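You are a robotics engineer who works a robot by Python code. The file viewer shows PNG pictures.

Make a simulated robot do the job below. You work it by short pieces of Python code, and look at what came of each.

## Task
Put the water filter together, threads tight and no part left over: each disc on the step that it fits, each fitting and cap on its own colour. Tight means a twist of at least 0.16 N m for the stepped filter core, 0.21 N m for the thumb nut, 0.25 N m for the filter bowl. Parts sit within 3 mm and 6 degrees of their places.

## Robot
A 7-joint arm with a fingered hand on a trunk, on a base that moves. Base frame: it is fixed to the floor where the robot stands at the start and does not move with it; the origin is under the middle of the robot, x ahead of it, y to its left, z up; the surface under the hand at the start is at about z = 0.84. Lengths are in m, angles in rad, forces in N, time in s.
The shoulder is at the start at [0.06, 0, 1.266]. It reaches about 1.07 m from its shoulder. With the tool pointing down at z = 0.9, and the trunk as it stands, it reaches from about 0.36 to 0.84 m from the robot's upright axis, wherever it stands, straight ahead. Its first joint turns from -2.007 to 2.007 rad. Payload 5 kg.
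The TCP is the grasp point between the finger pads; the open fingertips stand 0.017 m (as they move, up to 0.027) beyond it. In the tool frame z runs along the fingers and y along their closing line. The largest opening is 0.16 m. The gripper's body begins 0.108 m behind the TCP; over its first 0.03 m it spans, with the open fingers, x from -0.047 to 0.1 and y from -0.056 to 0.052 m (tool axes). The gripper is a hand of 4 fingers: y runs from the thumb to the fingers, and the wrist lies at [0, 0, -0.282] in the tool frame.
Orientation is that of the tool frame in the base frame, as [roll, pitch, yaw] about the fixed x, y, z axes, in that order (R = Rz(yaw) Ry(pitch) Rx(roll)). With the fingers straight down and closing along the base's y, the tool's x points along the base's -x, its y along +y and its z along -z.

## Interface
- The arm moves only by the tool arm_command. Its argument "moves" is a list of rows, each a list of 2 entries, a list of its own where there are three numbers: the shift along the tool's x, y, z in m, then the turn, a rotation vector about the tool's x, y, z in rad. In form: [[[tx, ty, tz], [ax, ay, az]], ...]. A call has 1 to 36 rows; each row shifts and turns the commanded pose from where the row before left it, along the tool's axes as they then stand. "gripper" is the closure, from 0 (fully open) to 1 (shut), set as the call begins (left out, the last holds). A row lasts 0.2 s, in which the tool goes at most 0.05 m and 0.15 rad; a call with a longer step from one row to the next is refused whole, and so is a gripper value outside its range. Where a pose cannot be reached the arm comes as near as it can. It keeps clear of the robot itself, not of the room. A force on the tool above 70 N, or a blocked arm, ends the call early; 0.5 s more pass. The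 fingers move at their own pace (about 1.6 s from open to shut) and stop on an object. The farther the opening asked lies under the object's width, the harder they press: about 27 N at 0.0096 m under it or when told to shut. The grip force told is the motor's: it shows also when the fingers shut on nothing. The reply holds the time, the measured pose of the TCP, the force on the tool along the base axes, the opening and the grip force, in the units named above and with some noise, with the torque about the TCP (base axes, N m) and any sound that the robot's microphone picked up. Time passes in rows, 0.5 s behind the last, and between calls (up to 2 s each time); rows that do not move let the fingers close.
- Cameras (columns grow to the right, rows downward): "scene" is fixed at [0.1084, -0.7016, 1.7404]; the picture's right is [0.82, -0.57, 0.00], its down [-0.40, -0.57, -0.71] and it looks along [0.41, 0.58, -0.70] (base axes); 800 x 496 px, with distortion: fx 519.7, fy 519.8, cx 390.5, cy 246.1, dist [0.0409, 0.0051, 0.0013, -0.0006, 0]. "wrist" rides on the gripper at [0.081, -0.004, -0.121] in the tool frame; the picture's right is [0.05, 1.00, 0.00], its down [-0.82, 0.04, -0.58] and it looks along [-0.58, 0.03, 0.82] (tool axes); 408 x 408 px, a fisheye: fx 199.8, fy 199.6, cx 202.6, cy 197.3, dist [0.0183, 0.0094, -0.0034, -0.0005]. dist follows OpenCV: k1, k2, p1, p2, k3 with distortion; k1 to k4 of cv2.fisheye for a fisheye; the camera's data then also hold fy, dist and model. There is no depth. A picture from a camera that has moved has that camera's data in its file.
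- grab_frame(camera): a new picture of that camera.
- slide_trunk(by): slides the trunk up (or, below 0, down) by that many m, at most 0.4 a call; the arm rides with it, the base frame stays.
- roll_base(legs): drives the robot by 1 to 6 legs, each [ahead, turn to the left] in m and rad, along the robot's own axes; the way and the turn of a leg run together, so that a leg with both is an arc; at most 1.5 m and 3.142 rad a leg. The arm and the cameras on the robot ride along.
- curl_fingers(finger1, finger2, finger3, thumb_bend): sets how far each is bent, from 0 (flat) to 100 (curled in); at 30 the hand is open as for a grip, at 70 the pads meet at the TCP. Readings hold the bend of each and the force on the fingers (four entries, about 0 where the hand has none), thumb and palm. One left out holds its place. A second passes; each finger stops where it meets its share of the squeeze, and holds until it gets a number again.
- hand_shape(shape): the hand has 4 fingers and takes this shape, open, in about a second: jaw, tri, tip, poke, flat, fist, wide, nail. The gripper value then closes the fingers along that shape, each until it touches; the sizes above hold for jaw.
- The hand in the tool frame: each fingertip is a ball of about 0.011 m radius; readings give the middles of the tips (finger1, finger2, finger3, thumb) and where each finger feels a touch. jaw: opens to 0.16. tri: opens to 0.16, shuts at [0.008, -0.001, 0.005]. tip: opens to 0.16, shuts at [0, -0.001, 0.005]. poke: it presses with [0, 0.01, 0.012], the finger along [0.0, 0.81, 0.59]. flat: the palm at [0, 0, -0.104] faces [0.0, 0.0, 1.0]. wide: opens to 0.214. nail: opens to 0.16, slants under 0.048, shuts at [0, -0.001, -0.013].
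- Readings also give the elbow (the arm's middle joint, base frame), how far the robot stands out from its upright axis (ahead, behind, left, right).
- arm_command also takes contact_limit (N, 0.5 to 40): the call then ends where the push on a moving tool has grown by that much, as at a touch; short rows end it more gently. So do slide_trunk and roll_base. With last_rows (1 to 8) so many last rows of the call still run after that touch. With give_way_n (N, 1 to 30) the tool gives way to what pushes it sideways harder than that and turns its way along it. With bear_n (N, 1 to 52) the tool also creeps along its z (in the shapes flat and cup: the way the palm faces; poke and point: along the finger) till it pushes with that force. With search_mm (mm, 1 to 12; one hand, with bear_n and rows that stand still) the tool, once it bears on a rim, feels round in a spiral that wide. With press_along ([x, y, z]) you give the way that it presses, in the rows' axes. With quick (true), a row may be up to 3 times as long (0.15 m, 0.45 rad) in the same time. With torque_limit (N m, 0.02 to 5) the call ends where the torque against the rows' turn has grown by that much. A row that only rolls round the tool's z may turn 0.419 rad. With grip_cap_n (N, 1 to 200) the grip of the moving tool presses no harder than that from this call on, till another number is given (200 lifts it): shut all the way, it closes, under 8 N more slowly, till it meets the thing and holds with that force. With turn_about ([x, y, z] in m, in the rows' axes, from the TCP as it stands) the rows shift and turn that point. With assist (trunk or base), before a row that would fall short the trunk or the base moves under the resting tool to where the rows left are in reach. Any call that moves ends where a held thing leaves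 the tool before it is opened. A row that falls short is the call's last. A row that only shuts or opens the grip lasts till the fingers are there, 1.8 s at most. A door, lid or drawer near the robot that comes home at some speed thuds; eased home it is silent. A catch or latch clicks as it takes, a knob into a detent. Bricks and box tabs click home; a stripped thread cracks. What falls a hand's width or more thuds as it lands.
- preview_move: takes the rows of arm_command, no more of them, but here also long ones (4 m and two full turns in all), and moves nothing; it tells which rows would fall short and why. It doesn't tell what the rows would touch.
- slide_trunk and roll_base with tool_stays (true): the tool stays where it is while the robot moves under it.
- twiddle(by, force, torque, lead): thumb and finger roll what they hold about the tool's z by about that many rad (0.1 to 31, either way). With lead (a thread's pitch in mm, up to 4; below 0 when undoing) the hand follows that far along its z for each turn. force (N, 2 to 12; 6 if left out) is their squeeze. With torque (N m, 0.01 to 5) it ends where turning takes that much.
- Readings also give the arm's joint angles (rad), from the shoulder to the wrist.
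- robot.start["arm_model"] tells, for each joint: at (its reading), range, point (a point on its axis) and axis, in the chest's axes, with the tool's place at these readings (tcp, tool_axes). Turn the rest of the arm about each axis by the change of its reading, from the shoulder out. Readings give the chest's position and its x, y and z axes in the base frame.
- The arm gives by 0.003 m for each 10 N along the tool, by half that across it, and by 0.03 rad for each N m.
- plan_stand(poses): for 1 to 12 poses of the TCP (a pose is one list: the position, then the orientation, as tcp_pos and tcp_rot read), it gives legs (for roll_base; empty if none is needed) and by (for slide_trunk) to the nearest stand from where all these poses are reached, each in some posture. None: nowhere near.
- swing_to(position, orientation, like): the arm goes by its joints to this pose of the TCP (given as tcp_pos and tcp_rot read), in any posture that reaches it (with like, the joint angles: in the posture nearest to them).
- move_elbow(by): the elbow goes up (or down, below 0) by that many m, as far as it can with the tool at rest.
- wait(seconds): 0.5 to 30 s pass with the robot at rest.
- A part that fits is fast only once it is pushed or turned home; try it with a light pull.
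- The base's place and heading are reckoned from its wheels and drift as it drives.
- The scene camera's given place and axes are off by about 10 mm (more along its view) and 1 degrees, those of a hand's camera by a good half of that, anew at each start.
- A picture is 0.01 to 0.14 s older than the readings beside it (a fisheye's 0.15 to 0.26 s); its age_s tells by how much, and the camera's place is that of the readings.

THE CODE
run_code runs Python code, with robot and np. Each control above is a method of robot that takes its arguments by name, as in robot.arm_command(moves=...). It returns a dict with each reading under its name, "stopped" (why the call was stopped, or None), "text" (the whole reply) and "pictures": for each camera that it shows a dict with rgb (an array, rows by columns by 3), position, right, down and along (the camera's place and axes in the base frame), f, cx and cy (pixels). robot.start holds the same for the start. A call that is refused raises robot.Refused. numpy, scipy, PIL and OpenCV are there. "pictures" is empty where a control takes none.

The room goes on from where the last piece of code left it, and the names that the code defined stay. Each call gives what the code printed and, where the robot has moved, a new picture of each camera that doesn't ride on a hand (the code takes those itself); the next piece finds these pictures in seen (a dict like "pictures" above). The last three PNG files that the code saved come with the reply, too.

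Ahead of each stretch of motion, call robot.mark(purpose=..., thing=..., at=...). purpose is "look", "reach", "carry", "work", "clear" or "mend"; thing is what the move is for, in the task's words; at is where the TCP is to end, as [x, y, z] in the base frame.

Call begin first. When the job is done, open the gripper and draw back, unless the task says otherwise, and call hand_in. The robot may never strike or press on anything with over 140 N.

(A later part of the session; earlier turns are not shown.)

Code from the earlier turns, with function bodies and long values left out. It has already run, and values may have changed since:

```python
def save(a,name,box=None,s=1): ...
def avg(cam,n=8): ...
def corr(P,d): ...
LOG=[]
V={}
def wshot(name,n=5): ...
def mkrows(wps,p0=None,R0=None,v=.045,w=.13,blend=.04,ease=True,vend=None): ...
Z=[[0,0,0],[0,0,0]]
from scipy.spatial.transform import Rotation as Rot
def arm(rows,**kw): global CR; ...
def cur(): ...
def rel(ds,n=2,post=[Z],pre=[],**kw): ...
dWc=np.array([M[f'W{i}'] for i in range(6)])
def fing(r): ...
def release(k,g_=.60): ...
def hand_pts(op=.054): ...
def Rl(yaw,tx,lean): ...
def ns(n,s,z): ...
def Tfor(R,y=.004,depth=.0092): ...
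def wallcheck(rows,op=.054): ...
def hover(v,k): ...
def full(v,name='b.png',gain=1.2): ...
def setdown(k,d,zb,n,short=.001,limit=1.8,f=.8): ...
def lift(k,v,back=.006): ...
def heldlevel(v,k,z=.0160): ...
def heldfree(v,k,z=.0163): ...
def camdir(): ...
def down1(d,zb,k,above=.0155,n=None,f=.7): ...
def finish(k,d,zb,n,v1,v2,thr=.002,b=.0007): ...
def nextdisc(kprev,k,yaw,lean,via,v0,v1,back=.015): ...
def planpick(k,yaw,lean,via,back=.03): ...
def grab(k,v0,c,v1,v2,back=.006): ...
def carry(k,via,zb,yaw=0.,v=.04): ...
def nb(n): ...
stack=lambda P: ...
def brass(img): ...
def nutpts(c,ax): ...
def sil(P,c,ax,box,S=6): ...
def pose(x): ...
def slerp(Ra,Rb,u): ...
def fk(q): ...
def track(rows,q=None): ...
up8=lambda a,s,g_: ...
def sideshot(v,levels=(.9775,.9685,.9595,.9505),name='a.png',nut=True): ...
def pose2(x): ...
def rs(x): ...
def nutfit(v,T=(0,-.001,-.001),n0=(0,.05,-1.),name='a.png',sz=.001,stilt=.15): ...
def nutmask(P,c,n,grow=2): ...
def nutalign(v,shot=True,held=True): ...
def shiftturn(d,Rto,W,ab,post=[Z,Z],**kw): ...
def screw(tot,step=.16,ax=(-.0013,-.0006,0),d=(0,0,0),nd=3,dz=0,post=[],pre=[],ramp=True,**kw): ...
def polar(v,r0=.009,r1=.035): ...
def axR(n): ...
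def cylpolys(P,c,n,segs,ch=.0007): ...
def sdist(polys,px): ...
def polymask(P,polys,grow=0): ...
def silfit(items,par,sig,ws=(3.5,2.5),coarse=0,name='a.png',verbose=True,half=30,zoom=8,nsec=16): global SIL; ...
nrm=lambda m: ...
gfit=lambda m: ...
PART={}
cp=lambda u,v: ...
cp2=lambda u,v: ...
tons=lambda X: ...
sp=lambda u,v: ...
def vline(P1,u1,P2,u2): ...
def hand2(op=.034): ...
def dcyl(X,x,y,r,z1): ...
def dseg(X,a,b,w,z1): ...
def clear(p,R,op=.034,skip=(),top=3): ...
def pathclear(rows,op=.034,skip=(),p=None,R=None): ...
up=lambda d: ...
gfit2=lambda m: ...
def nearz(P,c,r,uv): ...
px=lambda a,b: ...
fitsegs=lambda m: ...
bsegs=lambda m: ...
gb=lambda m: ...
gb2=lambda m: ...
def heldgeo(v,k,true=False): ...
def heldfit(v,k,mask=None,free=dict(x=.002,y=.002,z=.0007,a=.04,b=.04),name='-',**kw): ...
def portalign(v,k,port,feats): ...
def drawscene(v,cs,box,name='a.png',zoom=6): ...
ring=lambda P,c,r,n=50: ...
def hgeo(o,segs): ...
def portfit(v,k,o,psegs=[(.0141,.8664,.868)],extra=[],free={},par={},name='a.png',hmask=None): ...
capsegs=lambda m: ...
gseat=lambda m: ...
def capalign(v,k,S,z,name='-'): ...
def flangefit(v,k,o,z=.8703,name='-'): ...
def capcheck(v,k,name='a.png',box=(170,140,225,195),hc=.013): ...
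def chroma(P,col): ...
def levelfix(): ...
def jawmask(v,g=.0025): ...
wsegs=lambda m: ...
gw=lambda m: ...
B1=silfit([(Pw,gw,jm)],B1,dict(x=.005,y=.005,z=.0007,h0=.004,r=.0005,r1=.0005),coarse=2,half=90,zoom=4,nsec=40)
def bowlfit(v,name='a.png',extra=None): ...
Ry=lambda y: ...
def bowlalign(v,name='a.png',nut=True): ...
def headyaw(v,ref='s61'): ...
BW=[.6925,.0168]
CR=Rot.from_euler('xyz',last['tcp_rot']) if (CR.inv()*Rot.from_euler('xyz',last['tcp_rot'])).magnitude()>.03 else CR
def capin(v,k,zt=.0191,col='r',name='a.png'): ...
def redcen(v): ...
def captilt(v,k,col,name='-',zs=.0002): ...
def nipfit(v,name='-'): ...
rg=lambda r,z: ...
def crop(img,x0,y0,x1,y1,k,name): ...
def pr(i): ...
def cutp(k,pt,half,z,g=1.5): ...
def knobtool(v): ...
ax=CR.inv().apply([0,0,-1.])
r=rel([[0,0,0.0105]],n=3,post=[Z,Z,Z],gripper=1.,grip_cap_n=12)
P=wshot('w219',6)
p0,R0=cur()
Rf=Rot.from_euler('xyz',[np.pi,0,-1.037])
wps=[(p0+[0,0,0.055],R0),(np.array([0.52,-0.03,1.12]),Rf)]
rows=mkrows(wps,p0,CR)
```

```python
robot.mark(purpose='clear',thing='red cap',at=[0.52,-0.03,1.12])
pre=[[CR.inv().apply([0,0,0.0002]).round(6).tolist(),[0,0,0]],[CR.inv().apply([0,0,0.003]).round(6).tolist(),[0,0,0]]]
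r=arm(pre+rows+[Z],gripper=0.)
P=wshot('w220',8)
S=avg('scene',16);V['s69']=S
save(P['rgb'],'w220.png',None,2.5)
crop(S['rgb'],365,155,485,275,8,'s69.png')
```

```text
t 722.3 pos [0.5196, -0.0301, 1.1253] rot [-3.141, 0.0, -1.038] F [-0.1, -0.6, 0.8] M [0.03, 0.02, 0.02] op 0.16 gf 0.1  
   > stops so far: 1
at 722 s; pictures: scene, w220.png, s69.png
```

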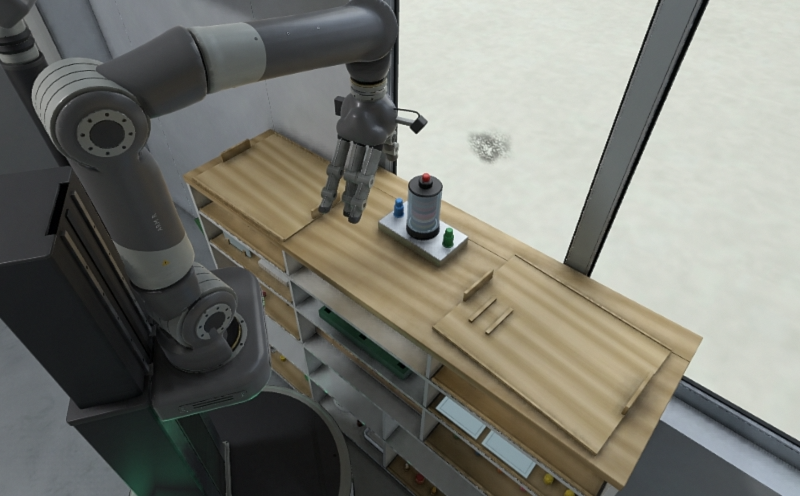

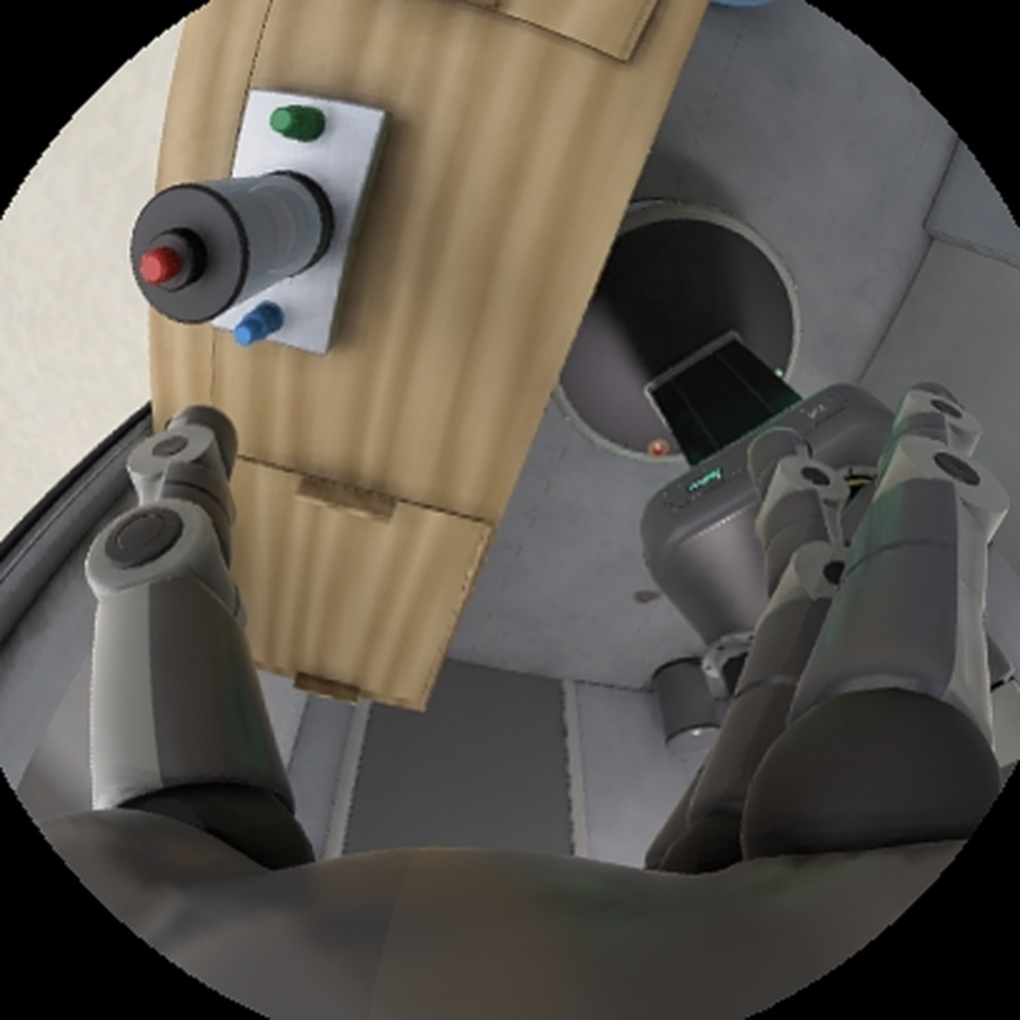

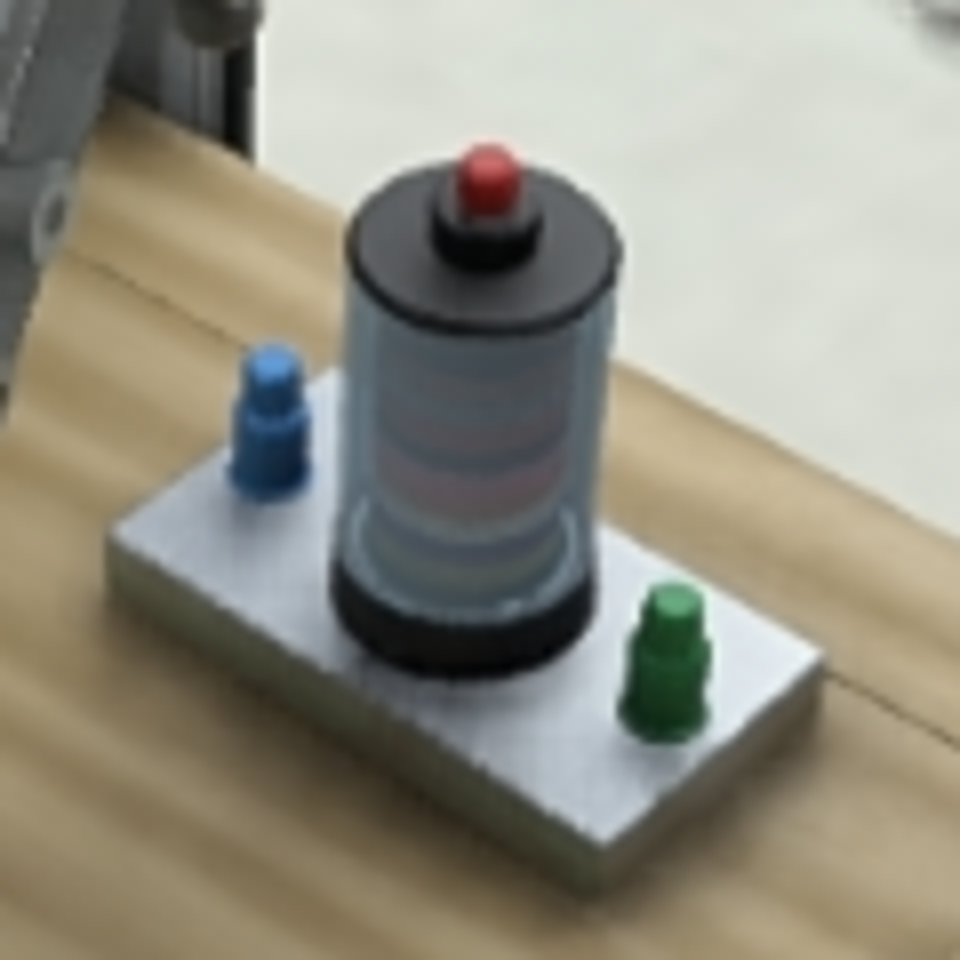

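```python
print([(i,r['clock'],l) for i,r in enumerate(LOG) for l in r.get('text','').split('\n') if l.startswith('heard')])
s0=robot.start['pictures']['scene']['rgb']
a=np.vstack([s0[120:470,170:720],S['rgb'][120:470,170:720]])
save(a,'cmp.png',None,2.2)
crop(V['w220']['rgb'],45,25,165,150,8,'w220.png')
P=corr(V['w220'],dWc)
m=silfit([(P,gw,None)],{**B1,'x':BW[0],'y':BW[1],'z':.874,'a':0.,'b':0.},dict(x=.005,y=.005,z=.001),coarse=3,half=50,zoom=5,nsec=32,name='-');i1=SIL
mc=silfit([(chroma(P,'r'),gfit,None)],{**PART['rc'],'x':m['x'],'y':m['y'],'z':m['z']+B1['hk'],'a':0.,'b':0.},dict(x=.005,y=.005,z=.0001),coarse=2,half=25,zoom=10,name='-')
print('cap off the bowl axis, mm, if flat on the knob',round(1e3*(mc['x']-m['x']),2),round(1e3*(mc['y']-m['y']),2))
save(np.hstack([i1,SIL]),'fit.png')
```

```text
[(207, 532.0, 'heard: snap'), (222, 551.4, 'heard: snap'), (233, 573.3, 'heard: snap'), (246, 596.9, 'heard: snap'), (294, 717.0, 'heard: snap')]
x=685.0(0.34) y=15.3(0.28) z=873.6(0.67) | bias 0.0 blur 0.39 rms 13.3
x=686.8(0.15) y=16.8(0.14) z=1017.6(0.10) | bias 0.01 blur 0.94 rms 8.0
cap off the bowl axis, mm, if flat on the knob 1.8 1.54
at 722 s; pictures: cmp.png, w220.png, fit.png
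```

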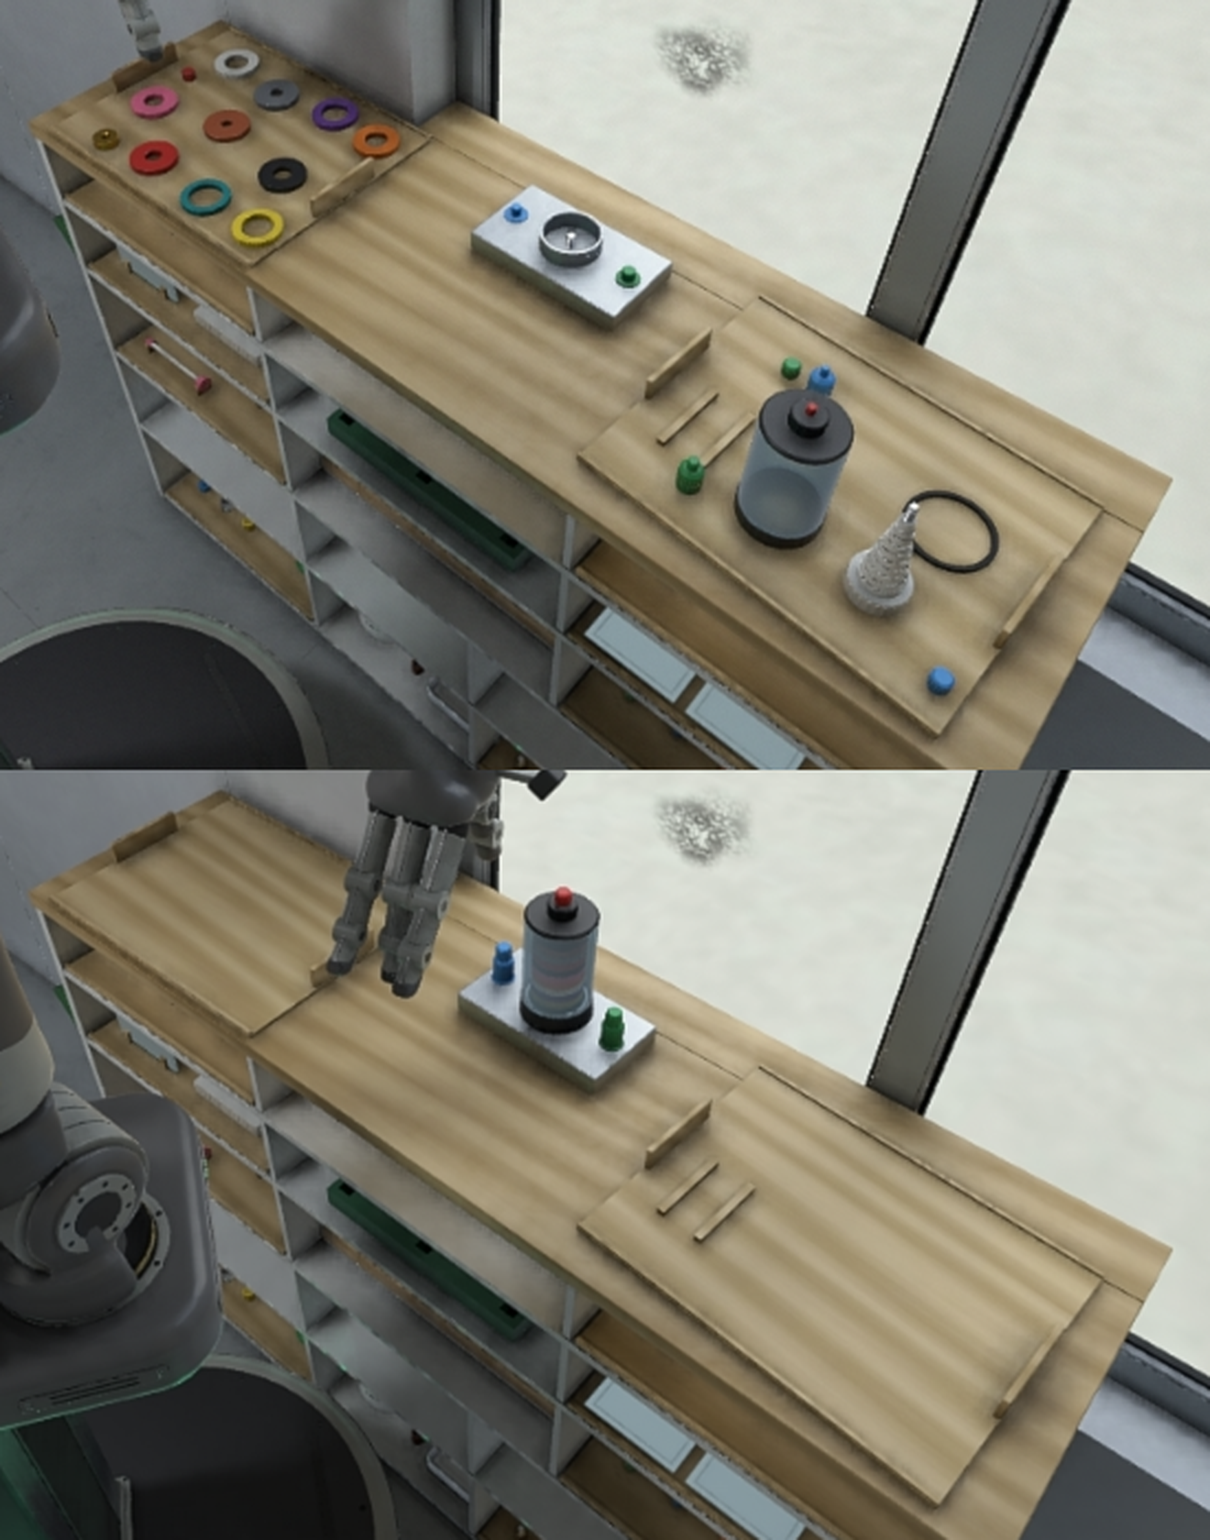

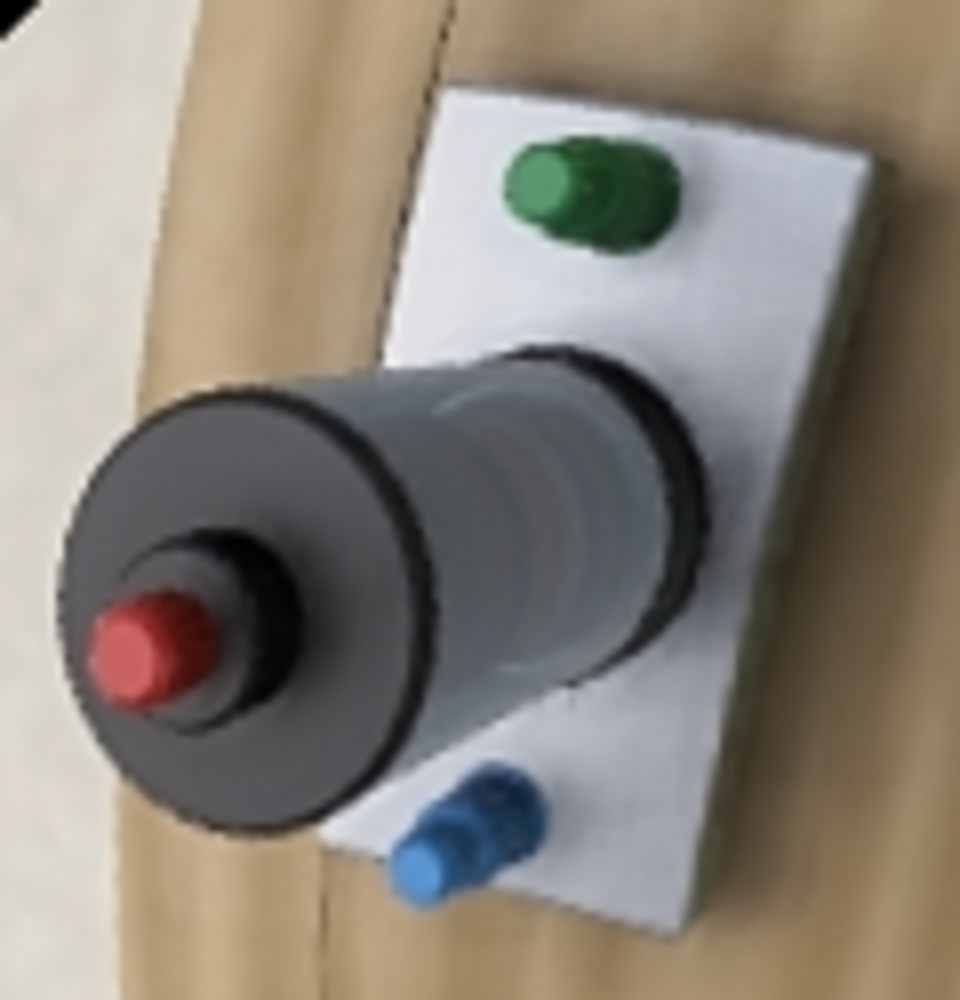

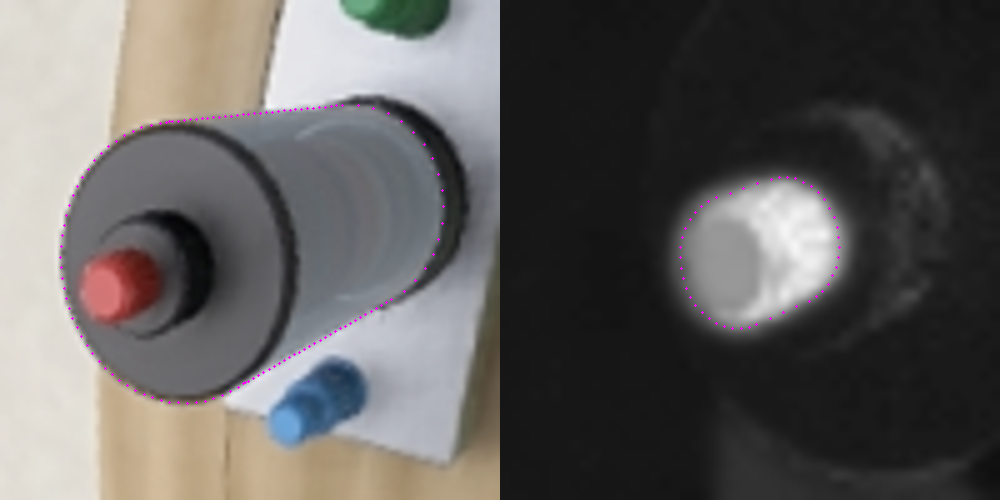

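```python
glid=lambda m:(np.array([m['x'],m['y'],m['z']]),nrm(m),[(m['r1'],m['h']-m['t'],m['h'])])
gknob=lambda m:(np.array([m['x'],m['y'],m['z']]),nrm(m),[(m['rk'],m['h'],m['hk'])])
P=corr(V['w220'],dWc)
base={**B1,'x':.6865,'y':.0165,'z':.8737,'a':0.,'b':0.}
ml=silfit([(P,glid,None)],base,dict(x=.005,y=.005,z=.00005),coarse=2,half=36,zoom=10,nsec=32,name='-');i1=SIL
cm=polymask(P,cylpolys(P,*gfit(mc)),2)
mk=silfit([(P,gknob,cm)],base,dict(x=.005,y=.005,z=.00005),coarse=2,half=24,zoom=15,nsec=16,name='-');i2=SIL
save(np.hstack([i1,i2]),'fit.png')
print('cap - lid',1e3*(mc['x']-ml['x']),1e3*(mc['y']-ml['y']),' cap - knob',1e3*(mc['x']-mk['x']),1e3*(mc['y']-mk['y']))
v=np.array([mc['x'],mc['y'],1.024])-P['position'];print('shift per mm of height',v[:2]/-v[2])
S=V['s69']
ms=silfit([(S,glid,None)],{**base,'x':.6925+B1['dx'],'y':.0168+B1['dy']},dict(x=.03,y=.03,z=.00005),coarse=12,half=24,zoom=15,nsec=24,name='-');i3=SIL
mcs=silfit([(chroma(S,'r'),gfit,None)],{**PART['rc'],'x':ms['x'],'y':ms['y'],'z':ms['z']+B1['hk'],'a':0.,'b':0.},dict(x=.005,y=.005,z=.00005),coarse=2,half=12,zoom=30,name='-')
print('scene: cap - lid',1e3*(mcs['x']-ms['x']),1e3*(mcs['y']-ms['y']));v=np.array([ms['x'],ms['y'],1.024])-S['position'];print('shift per mm of height',v[:2]/-v[2])
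save(np.hstack([i3,SIL]),'fit2.png')
```

```text
x=685.4(0.06) y=15.7(0.07) z=873.7(0.05) | bias -0.21 blur 0.41 rms 10.5
x=686.2(0.31) y=16.2(0.25) z=873.7(0.05) | bias -0.03 blur 0.57 rms 7.0
cap - lid 1.378618173261681 1.1079835708356842  cap - knob 0.6370304666274418 0.5867285522016714
shift per mm of height [0.6012 0.4963]
x=701.0(0.91) y=10.9(0.91) z=873.7(0.05) | bias -0.0 blur 0.72 rms 15.7
x=699.3(0.99) y=8.8(0.70) z=1017.7(0.05) | bias -0.03 blur 0.81 rms 12.1
scene: cap - lid -1.625056558942295 -2.121811888101026
shift per mm of height [0.8271 0.9946]
at 722 s; pictures: fit.png, fit2.png
```

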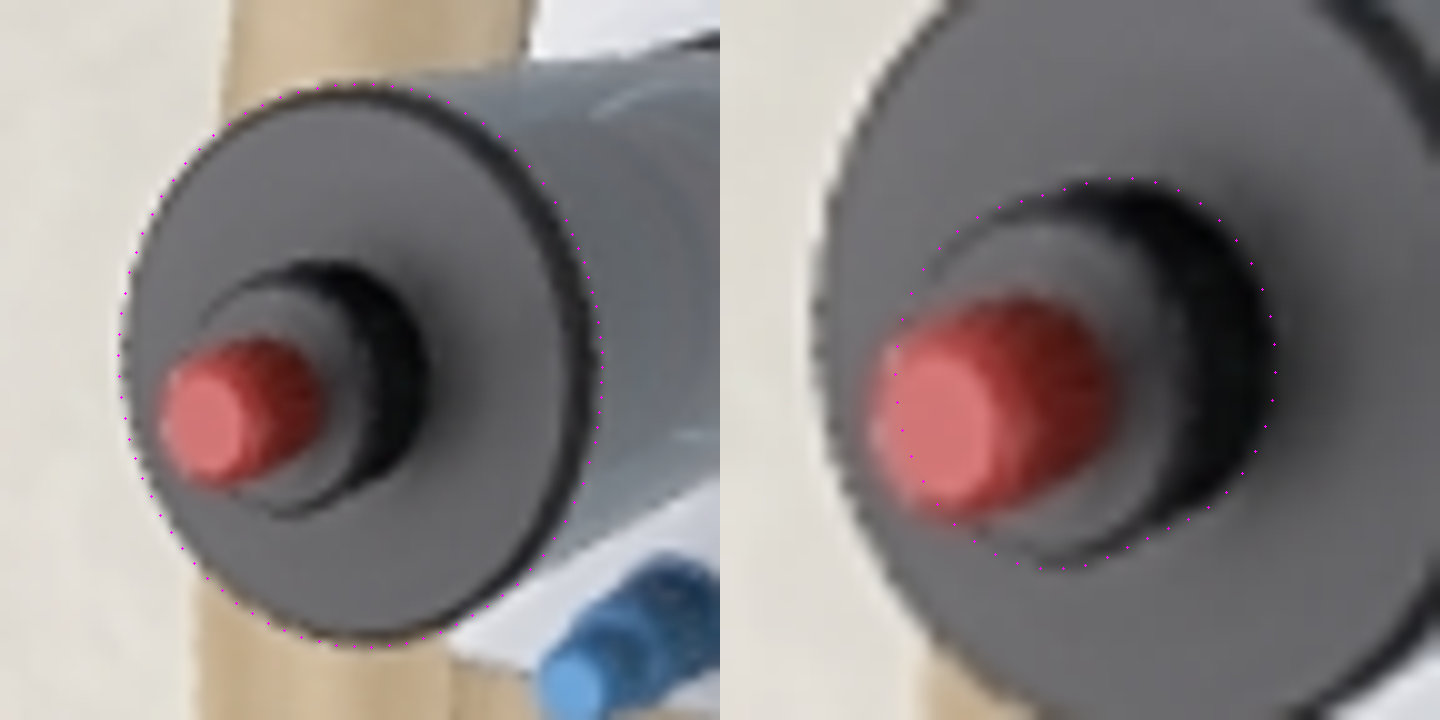

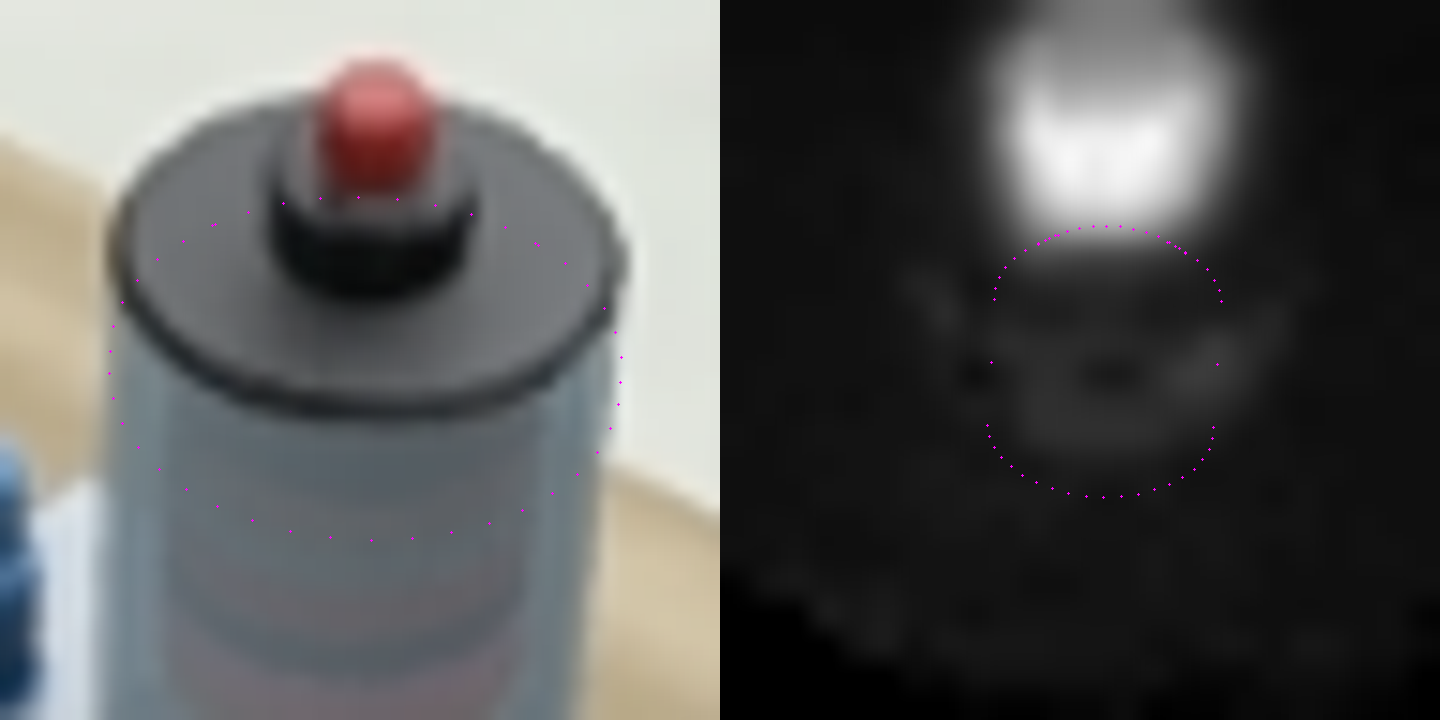

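Request:
hand_in()

```text
Handed in.
```

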